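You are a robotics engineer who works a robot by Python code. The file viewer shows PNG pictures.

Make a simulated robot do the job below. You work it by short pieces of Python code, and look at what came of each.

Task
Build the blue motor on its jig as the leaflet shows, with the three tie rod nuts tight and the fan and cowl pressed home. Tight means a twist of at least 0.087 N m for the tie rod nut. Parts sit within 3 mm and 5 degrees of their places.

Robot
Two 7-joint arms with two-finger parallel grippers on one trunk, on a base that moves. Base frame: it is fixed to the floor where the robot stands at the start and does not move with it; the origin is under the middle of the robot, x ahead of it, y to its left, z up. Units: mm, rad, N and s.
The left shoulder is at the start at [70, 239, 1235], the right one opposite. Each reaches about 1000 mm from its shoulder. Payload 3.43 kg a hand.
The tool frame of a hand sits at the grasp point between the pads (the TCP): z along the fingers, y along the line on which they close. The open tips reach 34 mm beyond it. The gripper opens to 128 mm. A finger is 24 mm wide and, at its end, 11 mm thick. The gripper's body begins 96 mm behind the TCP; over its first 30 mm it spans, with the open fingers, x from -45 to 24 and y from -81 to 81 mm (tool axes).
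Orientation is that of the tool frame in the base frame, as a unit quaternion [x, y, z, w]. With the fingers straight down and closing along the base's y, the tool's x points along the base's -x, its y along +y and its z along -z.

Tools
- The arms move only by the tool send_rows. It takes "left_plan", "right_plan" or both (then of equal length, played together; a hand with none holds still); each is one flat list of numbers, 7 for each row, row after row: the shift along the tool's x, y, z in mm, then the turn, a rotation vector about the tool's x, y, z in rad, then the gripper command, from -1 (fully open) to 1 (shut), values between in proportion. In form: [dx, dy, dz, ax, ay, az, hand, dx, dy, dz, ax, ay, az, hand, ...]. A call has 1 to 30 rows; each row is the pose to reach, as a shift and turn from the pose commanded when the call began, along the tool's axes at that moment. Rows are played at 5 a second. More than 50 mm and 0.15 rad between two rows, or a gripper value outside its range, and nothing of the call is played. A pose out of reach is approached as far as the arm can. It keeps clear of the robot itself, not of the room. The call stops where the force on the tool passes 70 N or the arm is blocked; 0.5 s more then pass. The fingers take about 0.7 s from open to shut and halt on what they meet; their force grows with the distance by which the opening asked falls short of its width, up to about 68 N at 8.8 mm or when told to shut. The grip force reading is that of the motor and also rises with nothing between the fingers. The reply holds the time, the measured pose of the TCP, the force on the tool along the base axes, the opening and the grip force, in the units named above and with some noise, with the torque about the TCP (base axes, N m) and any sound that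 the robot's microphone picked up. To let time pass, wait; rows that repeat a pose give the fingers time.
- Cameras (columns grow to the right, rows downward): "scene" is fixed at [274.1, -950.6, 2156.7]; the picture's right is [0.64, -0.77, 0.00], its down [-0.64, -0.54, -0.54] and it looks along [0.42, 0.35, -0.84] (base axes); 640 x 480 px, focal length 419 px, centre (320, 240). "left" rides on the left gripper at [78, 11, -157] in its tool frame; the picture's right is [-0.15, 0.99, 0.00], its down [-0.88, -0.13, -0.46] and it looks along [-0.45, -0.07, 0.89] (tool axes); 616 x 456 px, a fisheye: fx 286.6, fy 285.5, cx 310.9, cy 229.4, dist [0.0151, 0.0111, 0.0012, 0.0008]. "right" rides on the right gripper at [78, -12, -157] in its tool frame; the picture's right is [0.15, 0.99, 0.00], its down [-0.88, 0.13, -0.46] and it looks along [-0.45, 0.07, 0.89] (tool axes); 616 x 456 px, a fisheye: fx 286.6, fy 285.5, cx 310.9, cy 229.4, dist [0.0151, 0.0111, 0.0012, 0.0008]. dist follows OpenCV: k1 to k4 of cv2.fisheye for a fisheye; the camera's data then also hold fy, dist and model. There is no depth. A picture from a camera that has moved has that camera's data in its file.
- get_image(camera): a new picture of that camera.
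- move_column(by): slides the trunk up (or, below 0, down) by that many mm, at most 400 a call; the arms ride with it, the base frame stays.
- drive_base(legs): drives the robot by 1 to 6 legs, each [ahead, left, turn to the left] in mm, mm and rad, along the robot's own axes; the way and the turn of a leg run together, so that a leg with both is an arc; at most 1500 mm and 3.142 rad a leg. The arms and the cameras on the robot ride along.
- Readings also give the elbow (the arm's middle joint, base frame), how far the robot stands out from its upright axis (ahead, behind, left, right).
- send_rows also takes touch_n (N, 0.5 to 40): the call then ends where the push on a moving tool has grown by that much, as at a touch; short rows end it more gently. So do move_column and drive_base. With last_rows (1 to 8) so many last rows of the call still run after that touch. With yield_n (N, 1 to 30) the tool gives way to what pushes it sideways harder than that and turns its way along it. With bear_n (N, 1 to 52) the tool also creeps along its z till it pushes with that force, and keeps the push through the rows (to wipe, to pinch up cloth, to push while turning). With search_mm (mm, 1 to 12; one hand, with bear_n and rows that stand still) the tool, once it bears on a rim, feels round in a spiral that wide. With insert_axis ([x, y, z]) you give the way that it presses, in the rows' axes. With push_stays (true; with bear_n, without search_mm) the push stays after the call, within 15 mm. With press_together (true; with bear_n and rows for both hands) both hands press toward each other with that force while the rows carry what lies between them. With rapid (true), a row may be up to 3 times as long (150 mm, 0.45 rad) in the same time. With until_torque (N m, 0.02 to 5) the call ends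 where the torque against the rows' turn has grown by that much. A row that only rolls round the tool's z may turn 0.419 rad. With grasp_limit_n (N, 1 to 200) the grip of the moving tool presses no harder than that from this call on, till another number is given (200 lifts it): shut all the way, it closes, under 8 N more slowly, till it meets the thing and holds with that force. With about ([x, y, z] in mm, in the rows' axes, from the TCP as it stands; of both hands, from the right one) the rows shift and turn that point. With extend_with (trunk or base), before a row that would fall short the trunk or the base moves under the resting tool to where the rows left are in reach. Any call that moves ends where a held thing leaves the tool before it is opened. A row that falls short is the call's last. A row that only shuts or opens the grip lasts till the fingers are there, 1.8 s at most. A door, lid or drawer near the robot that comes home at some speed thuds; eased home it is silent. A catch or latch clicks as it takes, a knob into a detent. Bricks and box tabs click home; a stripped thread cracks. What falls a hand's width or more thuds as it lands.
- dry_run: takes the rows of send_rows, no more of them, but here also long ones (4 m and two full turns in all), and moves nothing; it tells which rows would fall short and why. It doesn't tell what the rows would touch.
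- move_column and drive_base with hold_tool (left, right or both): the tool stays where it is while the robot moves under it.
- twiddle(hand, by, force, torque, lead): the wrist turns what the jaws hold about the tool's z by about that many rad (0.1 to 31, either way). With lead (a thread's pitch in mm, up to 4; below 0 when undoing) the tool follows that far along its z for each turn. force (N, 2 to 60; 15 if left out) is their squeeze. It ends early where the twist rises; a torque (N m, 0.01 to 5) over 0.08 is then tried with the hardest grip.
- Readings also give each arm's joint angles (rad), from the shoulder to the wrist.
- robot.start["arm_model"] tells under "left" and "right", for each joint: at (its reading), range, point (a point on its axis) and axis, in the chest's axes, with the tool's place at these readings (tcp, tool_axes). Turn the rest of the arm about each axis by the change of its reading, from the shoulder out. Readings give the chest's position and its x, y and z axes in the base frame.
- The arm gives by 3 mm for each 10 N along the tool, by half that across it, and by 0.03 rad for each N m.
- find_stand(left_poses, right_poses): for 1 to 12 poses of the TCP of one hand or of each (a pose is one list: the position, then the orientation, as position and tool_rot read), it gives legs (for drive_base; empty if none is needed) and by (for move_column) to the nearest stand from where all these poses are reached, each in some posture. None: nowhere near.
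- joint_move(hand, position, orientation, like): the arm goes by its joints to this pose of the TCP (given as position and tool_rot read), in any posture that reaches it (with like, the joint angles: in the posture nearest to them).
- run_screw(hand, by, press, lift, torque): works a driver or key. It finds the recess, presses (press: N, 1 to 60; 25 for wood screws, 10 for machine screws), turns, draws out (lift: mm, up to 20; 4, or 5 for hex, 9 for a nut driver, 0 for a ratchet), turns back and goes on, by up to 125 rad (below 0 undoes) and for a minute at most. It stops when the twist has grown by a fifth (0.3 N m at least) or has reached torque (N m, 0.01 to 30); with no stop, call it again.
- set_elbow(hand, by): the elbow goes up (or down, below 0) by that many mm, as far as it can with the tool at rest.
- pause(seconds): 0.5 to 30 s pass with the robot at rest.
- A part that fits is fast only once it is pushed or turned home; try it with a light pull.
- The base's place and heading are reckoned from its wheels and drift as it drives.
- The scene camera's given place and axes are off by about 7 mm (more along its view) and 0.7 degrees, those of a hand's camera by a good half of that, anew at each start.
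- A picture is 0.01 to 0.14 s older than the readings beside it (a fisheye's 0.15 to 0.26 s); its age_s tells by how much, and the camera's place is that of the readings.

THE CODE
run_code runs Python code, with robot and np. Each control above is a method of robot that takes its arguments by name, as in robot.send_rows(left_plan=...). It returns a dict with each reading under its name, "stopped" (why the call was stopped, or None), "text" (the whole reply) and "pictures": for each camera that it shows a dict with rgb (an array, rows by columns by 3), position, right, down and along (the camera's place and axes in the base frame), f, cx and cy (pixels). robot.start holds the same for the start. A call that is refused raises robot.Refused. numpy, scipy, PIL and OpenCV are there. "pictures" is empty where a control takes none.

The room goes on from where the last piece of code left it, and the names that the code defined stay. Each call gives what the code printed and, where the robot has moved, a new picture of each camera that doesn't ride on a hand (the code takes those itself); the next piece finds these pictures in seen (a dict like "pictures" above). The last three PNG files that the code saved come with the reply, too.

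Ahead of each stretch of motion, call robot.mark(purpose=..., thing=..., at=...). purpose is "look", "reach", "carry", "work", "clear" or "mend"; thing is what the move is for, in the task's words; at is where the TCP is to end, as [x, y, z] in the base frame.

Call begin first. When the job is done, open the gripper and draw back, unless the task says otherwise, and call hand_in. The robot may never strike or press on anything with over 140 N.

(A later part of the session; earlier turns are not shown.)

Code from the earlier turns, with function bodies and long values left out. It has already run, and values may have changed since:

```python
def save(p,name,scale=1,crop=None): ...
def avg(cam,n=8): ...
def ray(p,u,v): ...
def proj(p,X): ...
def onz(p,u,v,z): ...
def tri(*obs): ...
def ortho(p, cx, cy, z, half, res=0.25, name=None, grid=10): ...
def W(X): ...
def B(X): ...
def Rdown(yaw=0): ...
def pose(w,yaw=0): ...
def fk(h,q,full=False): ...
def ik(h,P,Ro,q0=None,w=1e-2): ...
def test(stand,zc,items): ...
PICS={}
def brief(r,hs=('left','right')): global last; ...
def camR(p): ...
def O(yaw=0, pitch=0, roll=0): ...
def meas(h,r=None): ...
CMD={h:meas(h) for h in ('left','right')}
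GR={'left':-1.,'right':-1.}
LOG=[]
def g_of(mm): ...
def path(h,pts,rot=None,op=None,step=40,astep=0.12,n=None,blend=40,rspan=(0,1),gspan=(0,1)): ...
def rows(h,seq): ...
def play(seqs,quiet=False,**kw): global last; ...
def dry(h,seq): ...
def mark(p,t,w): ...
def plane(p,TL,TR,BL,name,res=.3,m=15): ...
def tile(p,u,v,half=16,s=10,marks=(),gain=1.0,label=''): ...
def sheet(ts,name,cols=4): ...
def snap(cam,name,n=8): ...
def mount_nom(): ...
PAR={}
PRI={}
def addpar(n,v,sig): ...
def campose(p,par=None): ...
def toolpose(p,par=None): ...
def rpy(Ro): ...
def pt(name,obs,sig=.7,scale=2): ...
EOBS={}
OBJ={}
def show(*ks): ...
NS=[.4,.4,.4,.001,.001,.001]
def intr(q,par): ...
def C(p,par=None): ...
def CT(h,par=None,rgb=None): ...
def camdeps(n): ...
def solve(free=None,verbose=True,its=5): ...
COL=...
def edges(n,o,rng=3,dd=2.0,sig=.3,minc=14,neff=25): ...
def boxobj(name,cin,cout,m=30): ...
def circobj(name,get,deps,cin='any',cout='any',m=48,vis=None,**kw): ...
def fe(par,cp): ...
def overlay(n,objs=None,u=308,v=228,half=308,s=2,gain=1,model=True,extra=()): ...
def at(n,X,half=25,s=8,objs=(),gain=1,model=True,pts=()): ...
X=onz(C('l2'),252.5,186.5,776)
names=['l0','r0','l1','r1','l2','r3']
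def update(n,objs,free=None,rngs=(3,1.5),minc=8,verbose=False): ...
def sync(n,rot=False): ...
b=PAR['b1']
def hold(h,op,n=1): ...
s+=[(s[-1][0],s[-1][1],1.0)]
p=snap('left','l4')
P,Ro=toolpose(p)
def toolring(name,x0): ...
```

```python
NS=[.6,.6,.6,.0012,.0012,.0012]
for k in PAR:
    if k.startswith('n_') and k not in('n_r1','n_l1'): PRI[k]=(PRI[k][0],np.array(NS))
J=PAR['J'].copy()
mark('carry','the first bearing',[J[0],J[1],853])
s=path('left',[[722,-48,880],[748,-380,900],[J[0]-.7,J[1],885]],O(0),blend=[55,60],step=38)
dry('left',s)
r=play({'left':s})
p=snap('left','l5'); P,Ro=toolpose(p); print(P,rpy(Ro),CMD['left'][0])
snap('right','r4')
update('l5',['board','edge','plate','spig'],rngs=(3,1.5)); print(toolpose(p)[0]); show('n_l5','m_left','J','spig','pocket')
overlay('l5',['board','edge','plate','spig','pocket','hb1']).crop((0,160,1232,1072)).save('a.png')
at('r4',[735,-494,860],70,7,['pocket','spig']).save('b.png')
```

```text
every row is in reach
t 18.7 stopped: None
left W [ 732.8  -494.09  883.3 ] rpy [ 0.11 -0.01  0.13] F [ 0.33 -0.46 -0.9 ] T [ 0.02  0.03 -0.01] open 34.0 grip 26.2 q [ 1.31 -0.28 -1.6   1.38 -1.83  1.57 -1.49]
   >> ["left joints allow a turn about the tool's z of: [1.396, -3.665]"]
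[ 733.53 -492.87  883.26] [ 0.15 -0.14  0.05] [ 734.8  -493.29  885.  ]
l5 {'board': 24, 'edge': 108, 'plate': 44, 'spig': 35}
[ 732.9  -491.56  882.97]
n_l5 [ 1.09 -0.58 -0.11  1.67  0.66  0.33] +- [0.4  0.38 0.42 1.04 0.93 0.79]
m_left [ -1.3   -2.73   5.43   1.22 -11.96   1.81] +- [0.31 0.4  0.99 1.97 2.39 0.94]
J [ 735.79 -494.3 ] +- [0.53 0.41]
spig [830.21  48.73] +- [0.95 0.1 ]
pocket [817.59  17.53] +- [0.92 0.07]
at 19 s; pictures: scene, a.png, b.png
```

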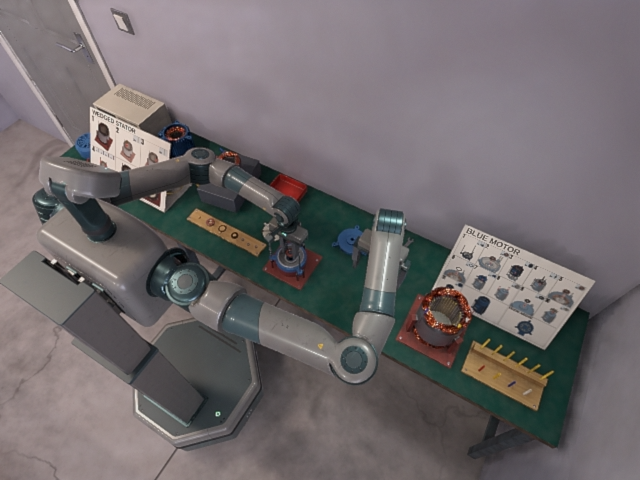

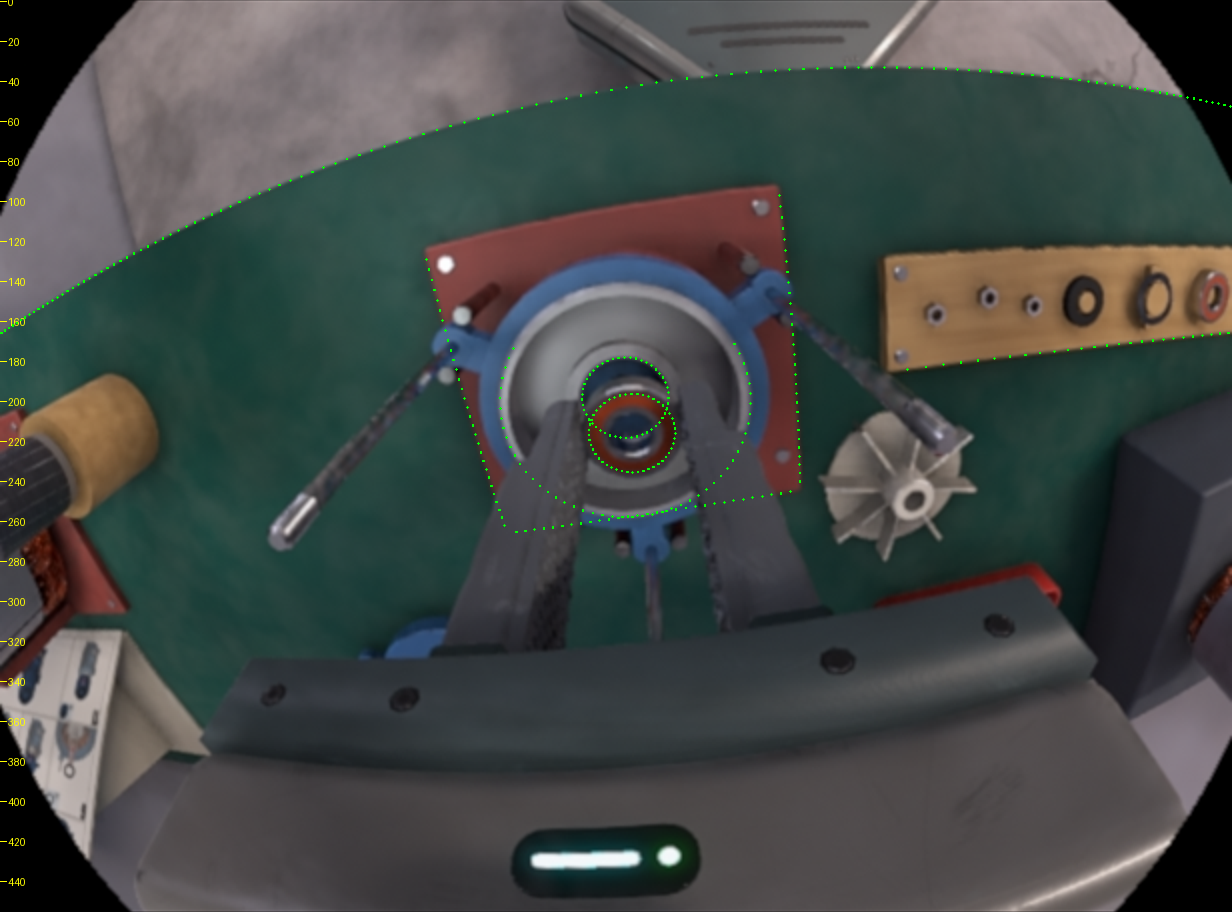

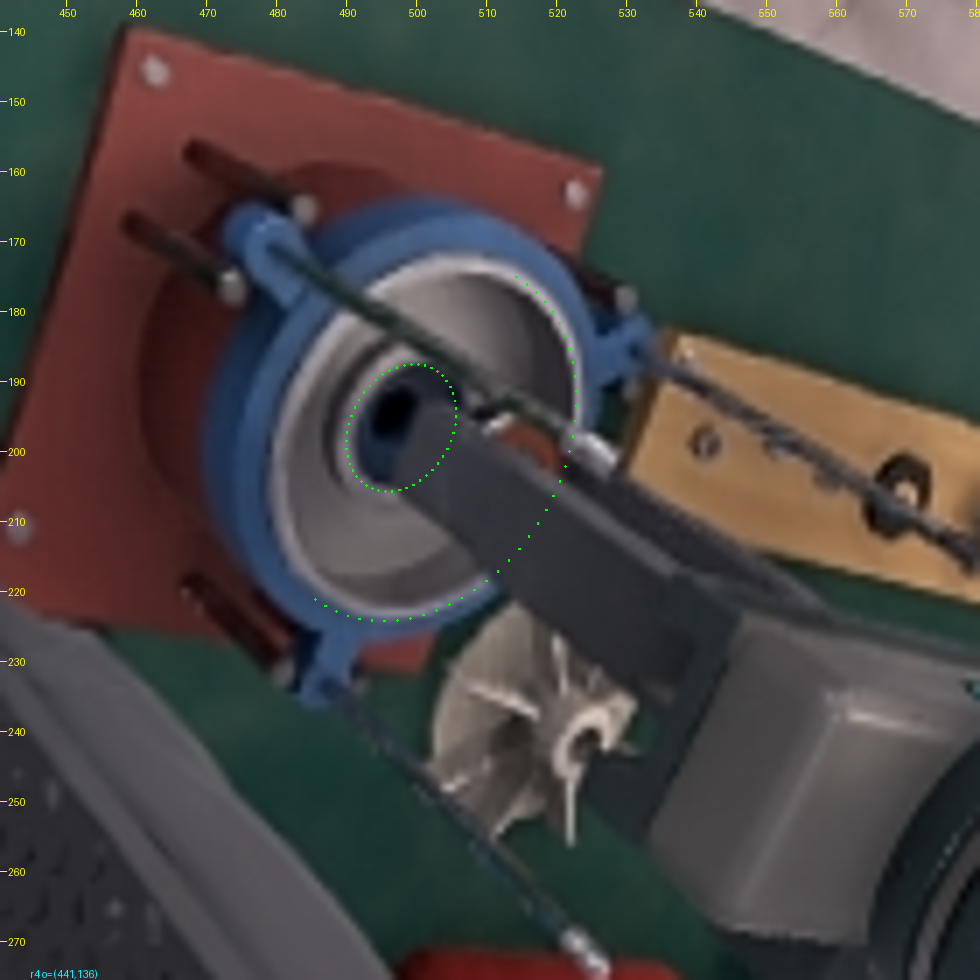

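```python
COL['dblue']=lambda c:(c[...,2]>c[...,0]*1.3)&(c[...,2]>c[...,1]*1.05)
COL['grey']=lambda c:(c.max(-1)<c.min(-1)*1.3)&(c.min(-1)>45)
OBJ['pocket']['cin']='dblue'
update('l5',['pocket','spig','hb1','hb1i'],rngs=(1.5,)); show('hb1','J','pocket','spig')
sync('l5')
def tcp_for(X,off,Ro): return np.array(X,float)-Ro.apply(off)
hb=PAR['hb1']; tg=tcp_for([*PAR['J'],0],[hb[0],hb[1],0],O(0)); tg[2]=858
r=play({'left':path('left',[tg],O(0),n=4)})
p=snap('left','l6'); print(toolpose(p)[0],tg)
update('l6',['board','edge','plate','spig','hb1','hb1i'],rngs=(3,1.5)); P,Ro=toolpose(p); print(P,rpy(Ro),'bearing',P+Ro.apply(PAR['hb1'])); show('n_l6','m_left','J','spig','pocket','hb1')
overlay('l6',['spig','pocket','hb1'],315,215,85,6).save('a.png')
```

```text
l5 {'pocket': 25, 'spig': 34, 'hb1': 48, 'hb1i': 32}
hb1 [-0.76 -0.21 24.99] +- [0.38 0.13 0.9 ]
J [ 735.75 -494.34] +- [0.53 0.41]
pocket [817.71  17.56] +- [0.92 0.05]
spig [830.33  48.7 ] +- [0.94 0.1 ]
sync l5 [ 732.87 -491.43  883.  ] [ 0.19 -0.05  0.05] shift [-1.93  1.86 -2.  ] vs read [ 0.07  2.66 -0.3 ]
t 20.2 stopped: None
left W [ 736.59 -498.08  858.1 ] rpy [ 0.11 -0.01  0.13] F [ 1.15  0.82 -0.1 ] T [ 0.    0.01 -0.01] open 34.0 grip 25.8 q [ 1.28 -0.29 -1.63  1.33 -1.85  1.53 -1.51]
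   >> ["left joints allow a turn about the tool's z of: [1.396, -3.491]"]
[ 736.48 -497.01  858.81] [ 734.99 -494.14  858.  ]
l6 {'board': 20, 'edge': 98, 'plate': 44, 'spig': 31, 'hb1': 48, 'hb1i': 32}
[ 736.23 -498.82  857.72] [ 0.01 -0.11  0.04] bearing [ 737.16 -499.07  832.41]
n_l6 [-1.72 -0.36  0.97  0.75 -0.61 -0.33] +- [0.35 0.35 0.36 0.99 0.81 0.68]
m_left [ -1.3   -2.71   5.66   1.02 -12.78   1.54] +- [0.28 0.36 0.97 1.76 2.24 0.88]
J [ 735.83 -493.68] +- [0.49 0.35]
spig [830.51  48.69] +- [0.91 0.09]
pocket [817.98  17.55] +- [0.9  0.05]
hb1 [-0.88 -0.26 25.31] +- [0.37 0.12 0.87]
at 20 s; pictures: scene, a.png
```

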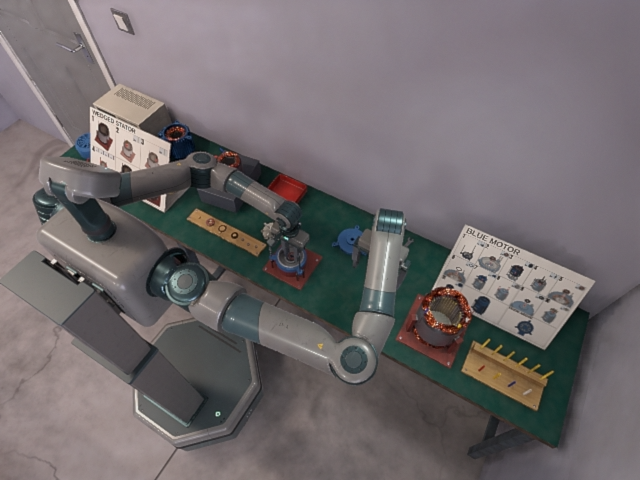

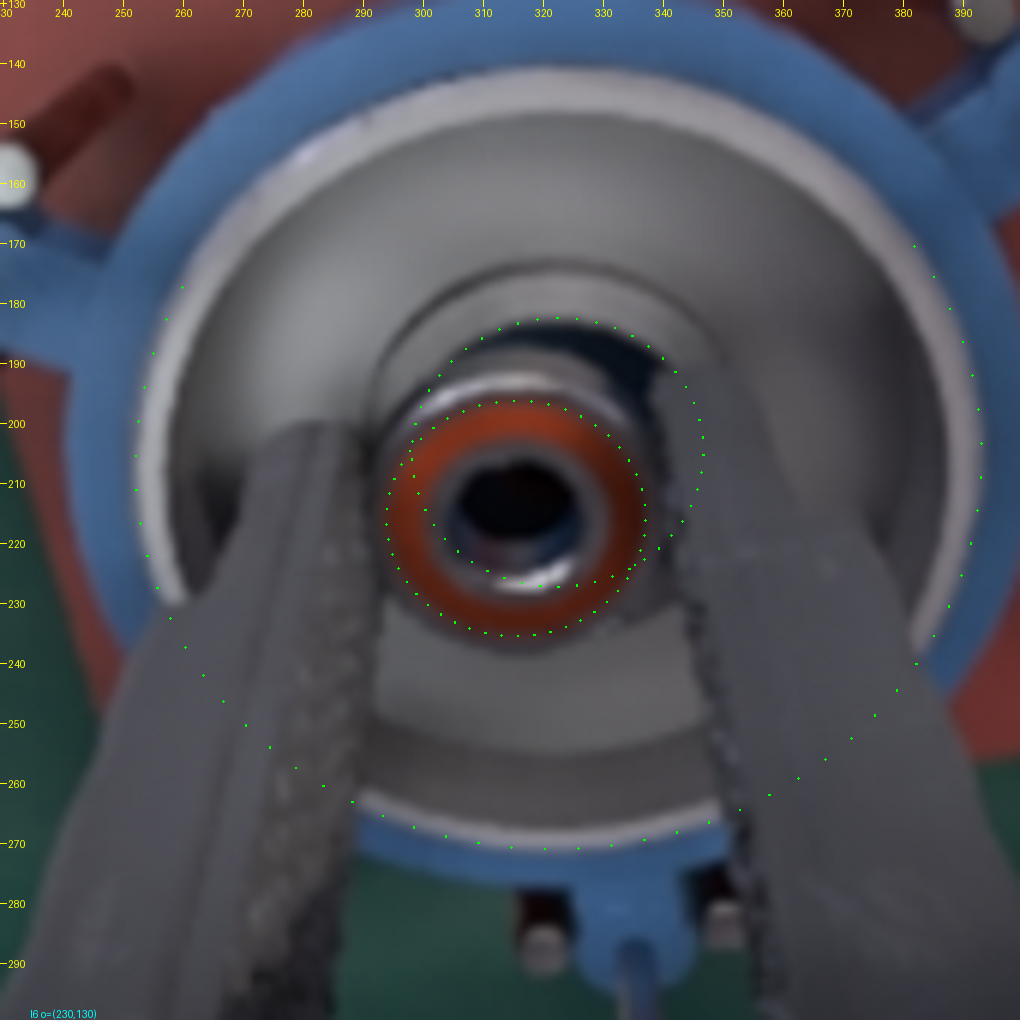

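```python
def loc(n,objs,rngs=(4,1.5),wide=5):
    addpar('n_'+n,[0]*6,np.array(NS)*[wide,wide,wide,1,1,1])
    update(n,objs,free=[],rngs=rngs); P,Ro=toolpose(n); print(n,'by picture',P,rpy(Ro),'age',PICS[n]['age_s']); return P,Ro
def drop(n):
    for k in [k for k in EOBS if k[0]==n]: EOBS.pop(k)
    PAR.pop('n_'+n,None)
for i in range(2):
    p=snap('left','t',1); print(toolpose(p)[0]); loc('t',['board','edge','plate','spig']); drop('t')
r=robot.pause(seconds=0.6); brief(r,('left',))
p=snap('left','l7'); print(toolpose(p)[0]); loc('l7',['board','edge','plate','spig'])
```

```text
[ 736.48 -497.01  858.81]
t {'board': 20, 'edge': 97, 'plate': 45, 'spig': 31}
t by picture [ 736.22 -498.89  857.67] [ 0.03 -0.12  0.04] age 0.227
[ 736.48 -497.01  858.81]
t {'board': 20, 'edge': 99, 'plate': 43, 'spig': 33}
t by picture [ 736.21 -498.89  857.58] [ 0.04 -0.11  0.04] age 0.227
t 20.8 stopped: None
left W [ 736.68 -498.09  858.1 ] rpy [ 0.11 -0.01  0.13] F [-0.81  0.04 -0.2 ] T [0.01 0.01 0.05] open 34.0 grip 26.3 q [ 1.28 -0.29 -1.63  1.33 -1.85  1.53 -1.51]
[ 736.6  -496.96  858.81]
l7 {'board': 20, 'edge': 99, 'plate': 43, 'spig': 33}
l7 by picture [ 736.62 -499.02  857.18] [ 0.06 -0.13  0.05] age 0.226
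at 21 s; pictures: scene
```

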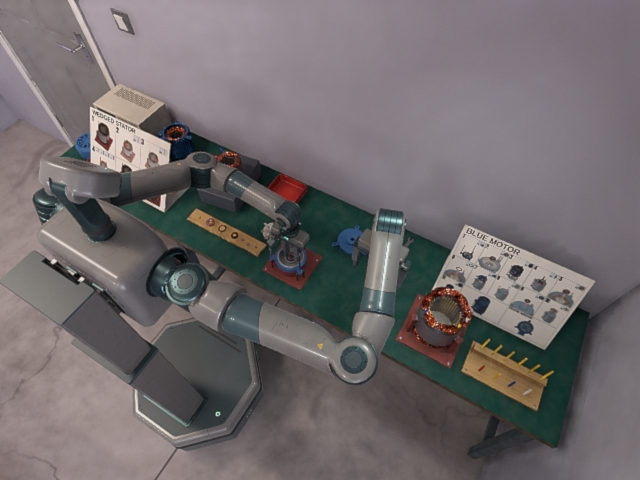

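```python
NS=[.6,.6,.6,.001,.001,.001]
for n in('l2','l3','l5','r2','r3','l1','r1'): PRI['n_'+n]=(np.zeros(6),np.array([2.5,2.5,2.5,.002,.002,.002]))
PRI['n_l7']=(np.zeros(6),np.array(NS)); drop('l6')
update('r4',['board','edge','plate','spig'],free=[],rngs=(3,1.5))
update('l7',['board','edge','plate','spig','pocket','hb1','hb1i'],rngs=(1.5,))
show('m_left','m_right','k_left','k_right','n_l4','n_l5','n_l7','n_r4','n_r3','zt','board','b1','J','pocket','spig','hb1')
sync('l7')
def ease(s,k=2):
    P,Ro,g=s[-1]; Pp=s[-2][0] if len(s)>1 else P; d=Pp-P; d=d/max(np.linalg.norm(d),1)
    return s[:-1]+[(P+d*.4*(.3**i),Ro,g) for i in range(k)]+[s[-1]]
hb=PAR['hb1']; tg=tcp_for([*PAR['J'],0],[hb[0],hb[1],0],O(0)); tg[2]=856
r=play({'left':ease(path('left',[tg],O(0),n=1))})
p=snap('left','l8'); print(toolpose(p)[0],tg)
P,Ro=loc('l8',['board','edge','plate','spig']); print('bearing',P+Ro.apply(PAR['hb1']))
overlay('l8',['spig','pocket','hb1'],315,215,85,6).save('a.png')
```

```text
r4 {'board': 37, 'edge': 186, 'plate': 17, 'spig': 28}
l7 {'board': 20, 'edge': 99, 'plate': 42, 'spig': 33, 'pocket': 13, 'hb1': 48, 'hb1i': 32}
m_left [ -1.2   -2.91   5.67  -0.17 -14.44   1.8 ] +- [0.3  0.4  1.01 1.99 2.44 1.02]
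m_right [-0.14  4.67 14.3  -6.28 -6.76 -6.08] +- [0.37 0.46 1.04 2.91 3.46 1.21]
k_left [-0.   -1.01  0.77  0.  ] +- [0.   0.78 0.36 0.  ]
k_right [ 0.   -0.17 -0.23 -0.  ] +- [0.   1.04 0.65 0.  ]
n_l4 [ 0.07 -0.1  -0.31 -0.28  0.89 -0.77] +- [0.51 0.47 0.47 1.03 0.82 0.74]
n_l5 [ 3.3  -0.31 -1.18  2.04 -0.12  0.5 ] +- [0.47 0.48 0.46 1.31 0.97 0.76]
n_l7 [-0.79 -0.39  0.91  0.35  0.03  0.08] +- [0.43 0.4  0.44 0.84 0.79 0.71]
n_r4 [ 0.11  0.47 -0.11 -0.57 -0.51  0.26] +- [0.53 0.5  0.54 0.89 0.82 0.78]
n_r3 [ 0.01  0.61 -0.11 -0.26 -0.11  0.52] +- [0.77 0.85 0.88 1.53 1.07 0.89]
zt [755.58] +- [1.39]
board [ 725.15 -182.78    0.02   30.27  175.33  766.88] +- [0.58 0.47 0.   0.13 0.28 1.01]
b1 [722.88 -47.56 778.41  14.59] +- [0.63 0.54 1.   0.04]
J [ 736.   -492.47] +- [0.54 0.45]
pocket [818.17  17.54] +- [0.95 0.05]
spig [830.49  48.74] +- [0.95 0.09]
hb1 [-1.05 -0.29 25.76] +- [0.38 0.12 0.89]
sync l7 [ 736.51 -497.74  857.8 ] [ 0.04 -0.14  0.03] shift [ 1.52 -3.6  -0.2 ] vs read [-0.18  0.36 -0.3 ]
t 21.5 stopped: None
left W [ 734.84 -492.81  856.5 ] rpy [ 0.09 -0.24  0.02] F [-0.77  0.23  0.  ] T [0.01 0.04 0.01] open 34.0 grip 26.0 q [ 1.27 -0.28 -1.62  1.35 -1.87  1.54 -1.51]
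   >> ['left_mean force: [0.12, -0.09, -0.07]', 'right_mean force: [0.18, 0.11, -0.13]', "left joints allow a turn about the tool's z of: [1.396, -3.491]"]
[ 734.66 -492.18  857.21] [ 734.95 -492.18  856.  ]
l8 {'board': 20, 'edge': 96, 'plate': 44, 'spig': 29}
l8 by picture [ 735.6  -492.79  856.08] [ 0.02 -0.15  0.03] age 0.241
bearing [ 736.72 -493.07  830.32]
at 22 s; pictures: scene, a.png
```

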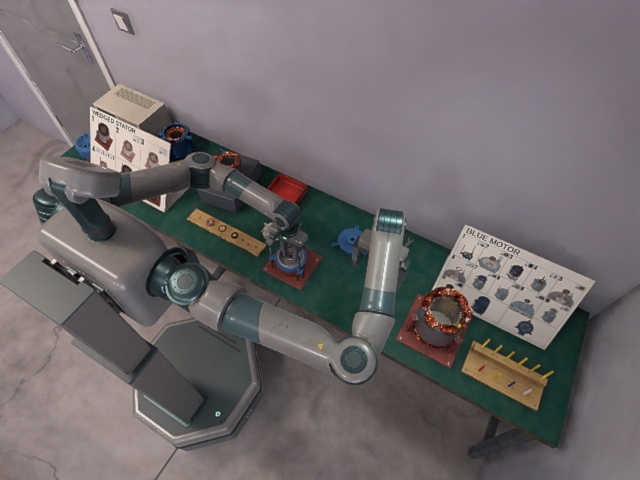

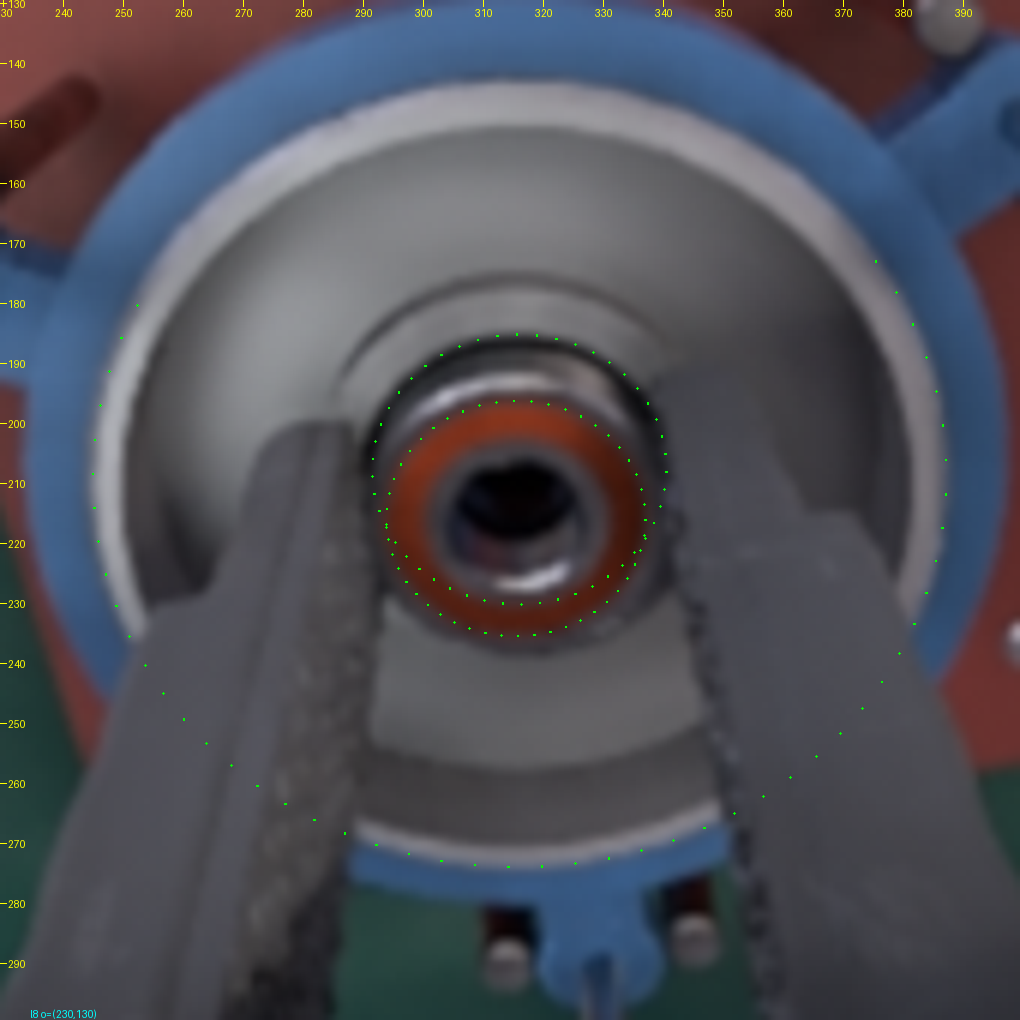

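```python
sync('l8')
def line(h,ds,Ro=None,g=None):
    P0,R0=CMD[h]; return [(P0+np.array(d,float),R0 if Ro is None else Ro,GR[h] if g is None else g) for d in ds]
s=line('left',[[-.6,.4,-z] for z in (.5,1.5,2.5,3.5,4.5,5.5,6.5,7.5,8.5)])
r=play({'left':s},touch_n=6); print(r['text'].split('\n')[0])
p=snap('left','l9'); P,Ro=loc('l9',['board','edge','plate','spig']); toolring('hb1b',PAR['hb1']); update('l9',['hb1b','hb1bi'],free=['hb1b']); print('bearing',P+Ro.apply(PAR['hb1b']),PAR['hb1b'])
overlay('l9',['spig','pocket','hb1'],315,215,55,9).save('a.png')
```

```text
sync l8 [ 735.6  -492.79  856.08] [ 0.02 -0.15  0.03] shift [ 0.65 -0.61  0.08] vs read [ 0.75  0.02 -0.42]
t 22.8 stopped: stopped in row 4 (left hand): the force on the tool changed by as much as was asked; the commanded pose now lies on the row's line, as far along as the tool got
left W [ 734.04 -490.34  855.1 ] rpy [ 0.11 -0.01 -0.11] F [-1.12  0.6   0.8 ] T [ 0.01  0.05 -0.02] open 34.0 grip 26.1 q [ 1.27 -0.28 -1.62  1.35 -1.87  1.54 -1.51]
   >> ["left joints allow a turn about the tool's z of: [1.396, -3.665]", "stopped in row 4 (left hand): the force on the tool changed by as much as was asked; the commanded pose now lies on the row's line, as far along as the tool got"]
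time_s: 22.8
l9 {'board': 21, 'edge': 98, 'plate': 44, 'spig': 33}
l9 by picture [ 734.96 -491.54  855.88] [-0.01  0.03  0.03] age 0.248
l9 {'hb1b': 48, 'hb1bi': 32}
bearing [ 735.96 -491.83  830.19] [-1.01 -0.29 25.69]
at 23 s; pictures: scene, a.png
```

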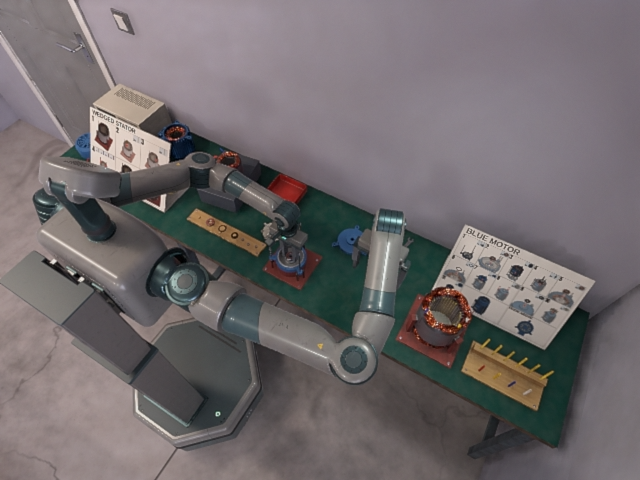

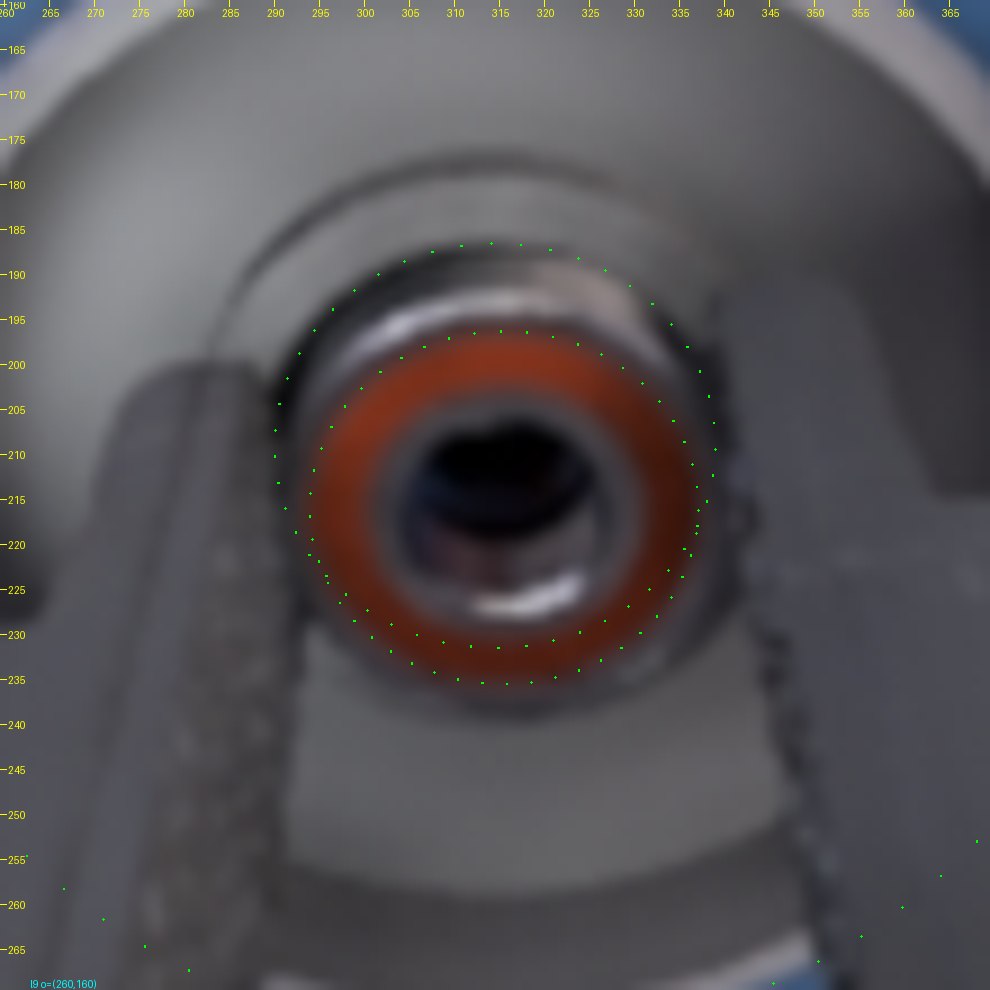

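```python
def still(h,n=2,g=None): return [(CMD[h][0],CMD[h][1],GR[h] if g is None else g)]*n
mark('work','the first bearing',[735,-492,851])
r=play({'left':still('left',3)},bear_n=10,search_mm=3)
p=snap('left','l10'); P,Ro=loc('l10',['board','edge','plate','spig']); toolring('hb1c',PAR['hb1']); update('l10',['hb1c','hb1ci'],free=['hb1c']); print('bearing',P+Ro.apply(PAR['hb1c']),PAR['hb1c'])
overlay('l10',['spig','pocket','hb1'],315,215,55,9).save('a.png')
```

```text
t 40.1 stopped: None
left W [ 740.68 -493.09  856.  ] rpy [ 0.    0.   -1.02] F [-1.6   4.33  7.  ] T [-0.01  0.07 -0.06] open 34.0 grip 25.8 q [ 1.28 -0.28 -1.64  1.33 -1.84  1.52 -1.54]
   >> ['left_mean force: [-0.85, 1.37, 7.53]', 'right_mean force: [0.01, 0.0, 0.01]', "left joints allow a turn about the tool's z of: [1.396, -3.84]", 'the left tool went since the first touch: [5.5, 0.1, 0.0]']
l10 {'board': 20, 'edge': 97, 'plate': 63, 'spig': 34}
l10 by picture [ 740.43 -492.31  856.06] [ 0.04 -0.02 -1.03] age 0.241
l10 {'hb1c': 48, 'hb1ci': 32}
bearing [ 741.42 -492.6   830.4 ] [-0.99 -0.3  25.66]
at 40 s; pictures: scene, a.png
```

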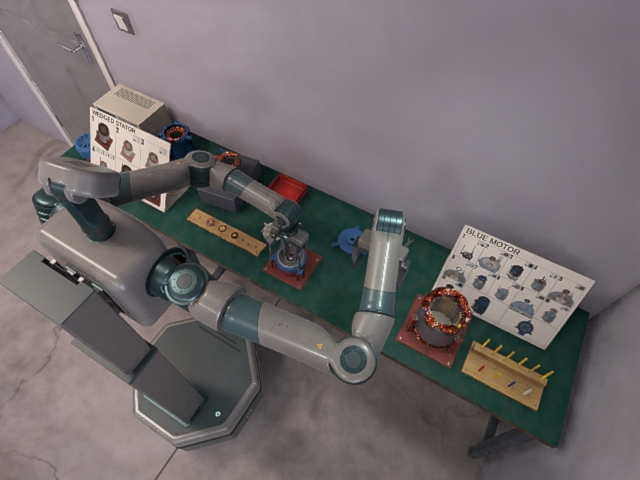

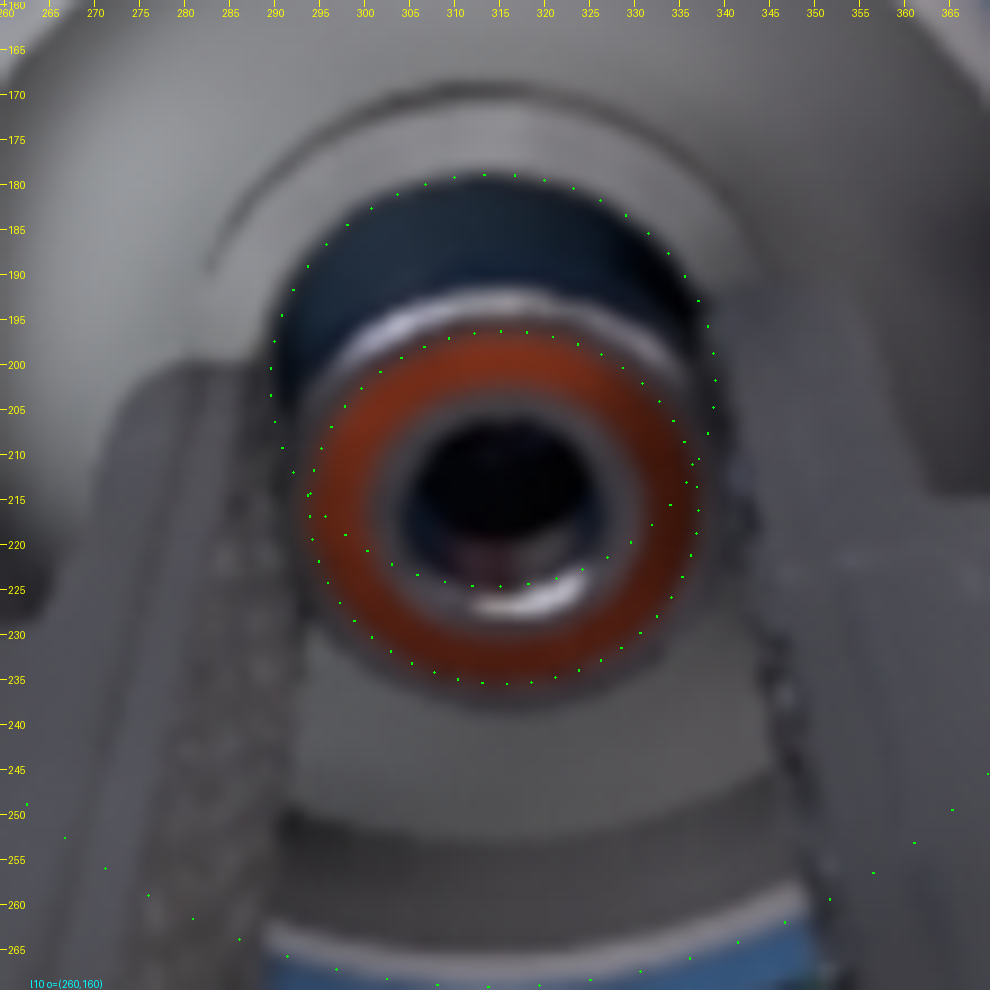

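```python
sync('l10',rot=True)
off=np.array([-1.0,-.29,37.0]); J=PAR['J'].copy()
mark('mend','the first bearing',[733,-492,858])
Ro=O(0,-3.5)
r=play({'left':ease(path('left',[CMD['left'][0]+[-1,0,4],tcp_for([J[0]-2.5,J[1],823],off,Ro)],Ro,n=3,blend=2))})
p=snap('left','l11'); P,Ro=loc('l11',['board','edge','plate','spig']); print('bearing bottom',P+Ro.apply(off))
overlay('l11',['spig','pocket','hb1'],315,215,55,9).save('a.png')
```

```text
sync l10 [ 740.43 -492.31  856.06] [ 0.04 -0.02 -1.03] shift [-0.25  0.79  0.06] vs read [-0.25  0.79  0.06]
t 41.2 stopped: None
left W [ 733.59 -494.22  857.1 ] rpy [-0.14  3.47  0.94] F [-0.49  0.69 -0.7 ] T [-0.01  0.03  0.  ] open 34.0 grip 26.5 q [ 1.27 -0.28 -1.61  1.3  -1.8   1.53 -1.54]
   >> ["left joints allow a turn about the tool's z of: [1.396, -4.189]"]
l11 {'board': 18, 'edge': 102, 'plate': 56, 'spig': 34}
l11 by picture [ 736.16 -494.29  856.53] [-0.02  3.4   0.77] age 0.229
bearing bottom [ 734.96 -494.61  819.54]
at 41 s; pictures: scene, a.png
```

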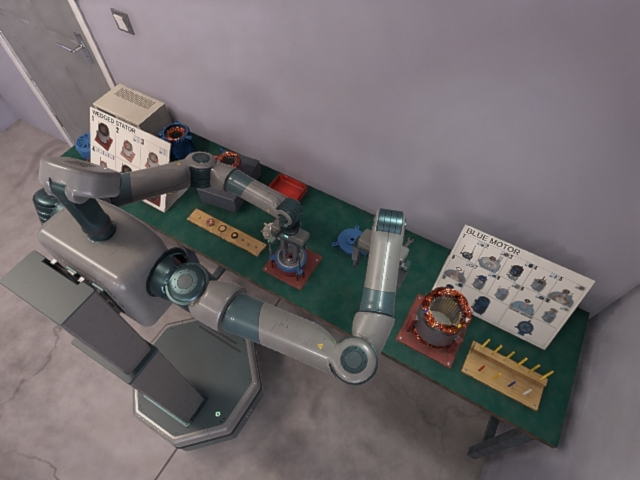

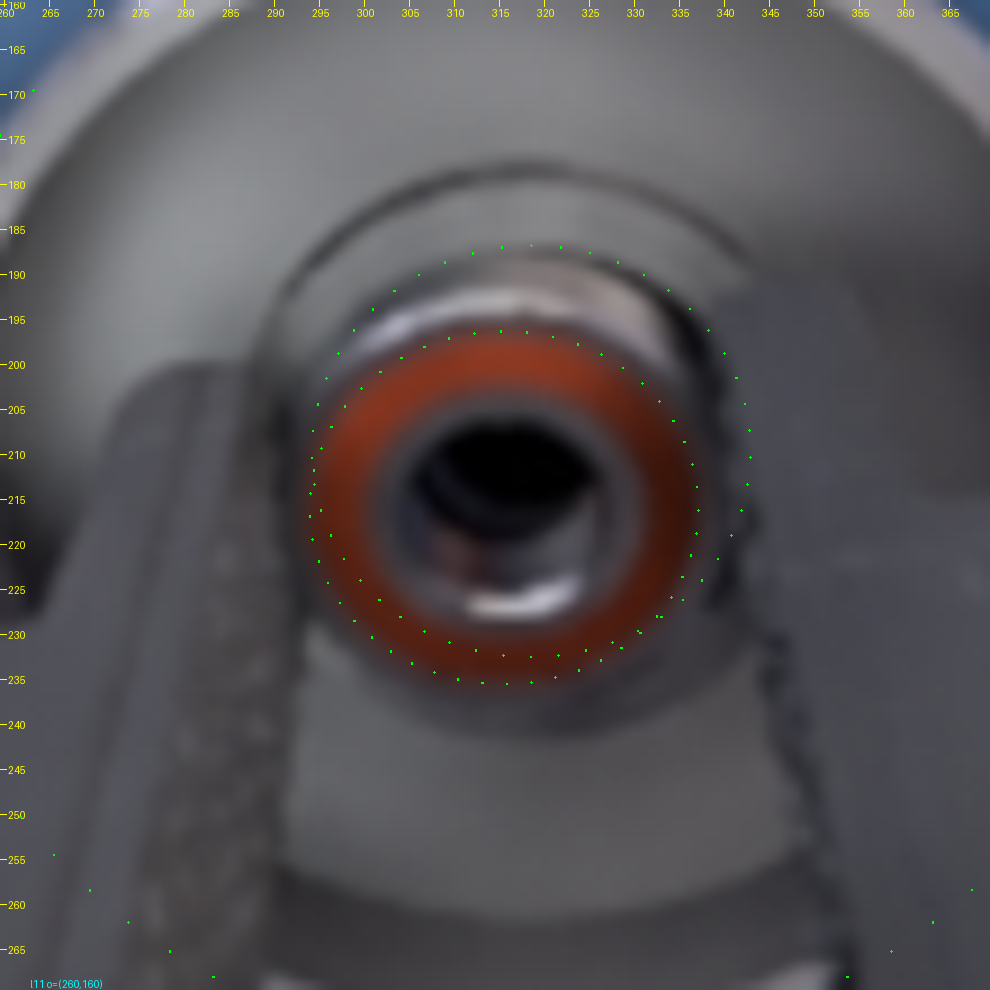

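```python
print('cam',toolpose(dict(PICS['l11'],name='zz'))[0]); drop('l11')
def rest(t=.5,hs=()):
    r=robot.pause(seconds=t); LOG.append(r); brief(r,hs)
    for h in hs: print('   mean F',W(r.get(h+'_mean force',r[h+'_wrist_force'])))
    return r
rest(.5,('left',))
p=snap('left','l11'); print('cam',toolpose(p)[0]); P,Ro=loc('l11',['board','edge','plate','spig']); print('bearing bottom',P+Ro.apply(off))
```

```text
cam [ 733.3  -492.77  858.32]
t 41.7 stopped: None
left W [ 733.51 -494.11  857.2 ] rpy [-0.14  3.47  1.05] F [ 0.1  -0.62 -0.1 ] T [ 0.01 -0.   -0.02] open 34.0 grip 25.8 q [ 1.27 -0.28 -1.61  1.3  -1.8   1.53 -1.54]
   mean F [ 0.15 -0.21 -0.68]
cam [ 733.16 -492.77  858.46]
l11 {'board': 18, 'edge': 100, 'plate': 59, 'spig': 34}
l11 by picture [ 734.21 -494.19  857.41] [-0.13  3.55  0.95] age 0.238
bearing bottom [ 732.92 -494.59  820.42]
at 42 s; pictures: scene
```

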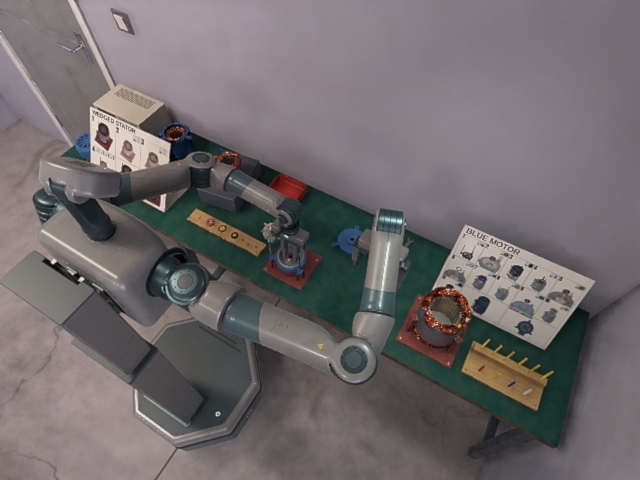

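```python
sync('l11',rot=True)
def via(h,lst,off):
    return [(tcp_for(X,off,Ro),Ro,GR[h]) for X,Ro in lst]
T=O(.5,-3.5); u,v=J
mark('work','the first bearing',[735,-492,852])
s=via('left',[([u-2.8,v,819.8],T),([u-2.5,v,818.3],T),([u-1.5,v,817.3],T),([u-.5,v,817],T),([u+.5,v,817],T),([u+1.2,v,817],T),([u+1.3,v,817],T),([u+1.3,v,817],T)],off)
r=play({'left':s}); P,Ro=meas('left'); print('bottom',P+Ro.apply(off))
```

```text
sync l11 [ 734.21 -494.19  857.41] [-0.13  3.55  0.95] shift [-0.55 -2.01 -2.59] vs read [ 0.7  -0.08  0.21]
t 43.4 stopped: None
left W [ 738.28 -492.89  856.6 ] rpy [0.05 3.22 0.36] F [-3.4   0.27  7.6 ] T [-0.03  0.01  0.  ] open 34.0 grip 26.4 q [ 1.28 -0.28 -1.62  1.29 -1.8   1.53 -1.56]
   >> ["left joints allow a turn about the tool's z of: [1.396, -4.189]"]
bottom [ 737.2  -493.15  819.6 ]
at 43 s; pictures: scene
```

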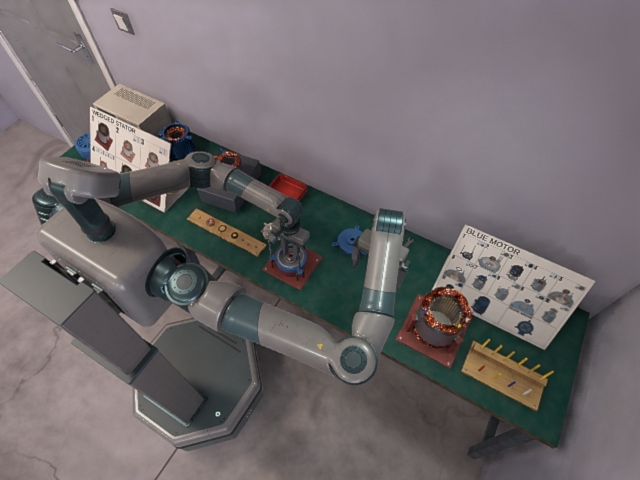

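```python
rest(.8,('left',)); print(last['text'])
p=snap('left','l12'); print('cam',toolpose(p)[0]); P,Ro=loc('l12',['board','edge','plate','spig']); print('bearing bottom',P+Ro.apply(off))
update('l12',['hb1c','hb1ci'],free=['hb1c']); show('hb1c')
snap('right','r5',12)
sheet([overlay('l12',['spig','pocket','hb1'],315,215,44,9,gain=1.5),at('r5',[736,-492,822],25,16,['pocket'],gain=1.4)],'a.png',2)
```

```text
t 44.2 stopped: None
left W [ 738.38 -492.9   856.6 ] rpy [0.05 3.22 0.36] F [-2.61  0.14  6.8 ] T [-0.08  0.04 -0.02] open 34.0 grip 26.1 q [ 1.28 -0.28 -1.62  1.29 -1.8   1.53 -1.56]
   mean F [-3.39  0.48  7.75]
time_s: 44.2
left_position: [810.4, -362.5, 856.6]
left_tool_rot: [-0.087, 0.996, -0.002, -0.028]
left_wrist_force: [-2.6, -0.3, 6.8]
left_mean force: [-3.42, -0.09, 7.75]
left_ft_torque: [-0.09, 0.03, -0.02]
left_opening: 34.0
left_grip_force: 26.1
left_joint angles: [1.276, -0.283, -1.616, 1.292, -1.799, 1.527, -1.557]
left_elbow: [735.6, -33.5, 1114.2]
right_position: [834.7, -702.4, 1091.9]
right_tool_rot: [-0.084, 0.996, -0.002, 0.002]
right_wrist_force: [0.4, 0.2, -0.1]
right_mean force: [0.06, 0.07, -0.16]
right_ft_torque: [-0.01, 0.03, -0.01]
right_opening: 127.7
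right_grip_force: 0.1
right_joint angles: [1.772, 1.545, -1.51, 1.885, 1.651, -1.815, 0.354]
right_elbow: [530.1, -834.4, 1245.3]
trunk travel left (down, up): [-716.0, 224.0]
robot x, y, heading: [302.8, -201.5, 0.177]
stands out: [551.0, 299.0, 310.0, 737.0]
chest position: [306.6, -200.5, 1235.6]
chest axes: [[0.9847, 0.1742, -0.0023], [-0.1742, 0.9847, 0.0028], [0.0028, -0.0024, 1.0]]
cam [ 737.96 -492.03  858.03]
l12 {'board': 17, 'edge': 96, 'plate': 58, 'spig': 33}
l12 by picture [ 737.91 -492.87  856.74] [0.07 3.14 0.39] age 0.222
bearing bottom [ 736.88 -493.13  819.74]
l12 {'hb1c': 48, 'hb1ci': 32}
hb1c [-1.04 -0.31 25.79] +- [0.16 0.04 0.35]
at 44 s; pictures: scene, a.png
```

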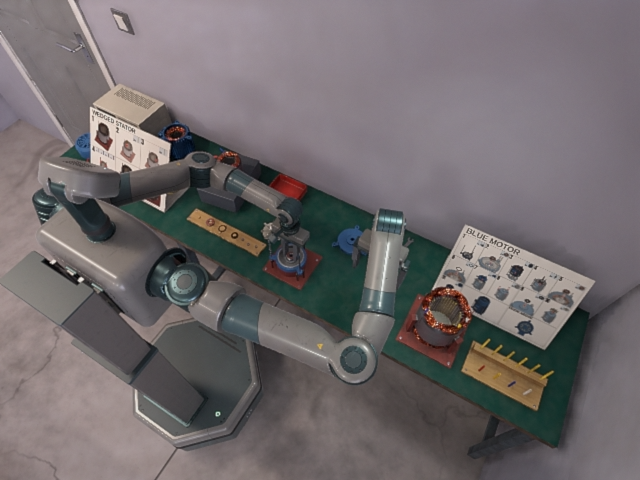

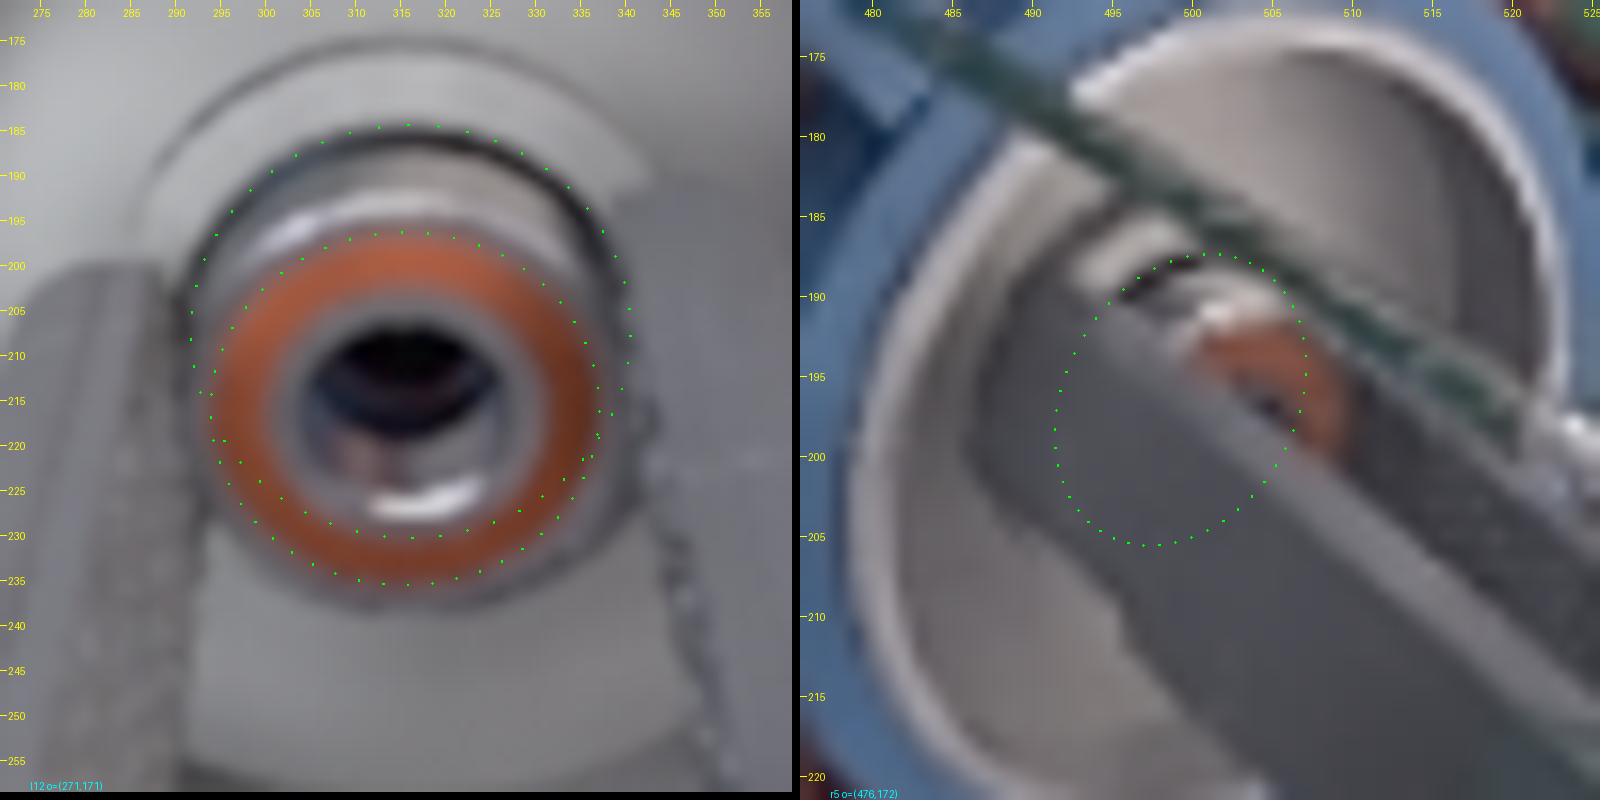

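```python
update('r5',['board','edge','plate','spig'],free=[],rngs=(2,1.5))
P,Ro=toolpose('l12')
for z in(34,37): print(z,proj(CT('left'),[[11.7,-17.2,z],[11.7,17.2,z]]))
a=np.linspace(0,2*np.pi,60); ring=lambda r_,z:np.stack([off[0]+r_*np.cos(a),off[1]+r_*np.sin(a),0*a+z],1)
fp=np.array([[x,y,z] for x in(-12,12) for y in(-28,-17) for z in(34,)])
t1=tile(PICS['l12'],315,205,40,10,[proj(CT('left'),ring(17.5,25.5)),proj(CT('left'),ring(17.5,36.5)),proj(CT('left'),fp)],1.5)
t2=at('r5',[736,-502,822],25,16,pts=[P+Ro.apply(fp)],gain=1.6)
sheet([t1,t2],'a.png',2)
P5,R5=meas('left',PICS['l5']['read'])
t3=at('r4',[736,-502,852],25,16,pts=[P5+R5.apply(fp),P5+R5.apply(ring(17.5,36.5))],gain=1.6)
t4=tile(PICS['l5'],315,205,40,10,[proj(CT('left'),ring(17.5,36.5)),proj(CT('left'),ring(7.5,36.5))],1.5)
sheet([t4,t3],'b.png',2)
```

```text
r5 {'board': 22, 'edge': 184, 'plate': 17, 'spig': 25}
34 [[288.51 198.44]
 [337.99 191.45]]
37 [[288.85 196.93]
 [337.65 190.03]]
at 44 s; pictures: a.png, b.png
```

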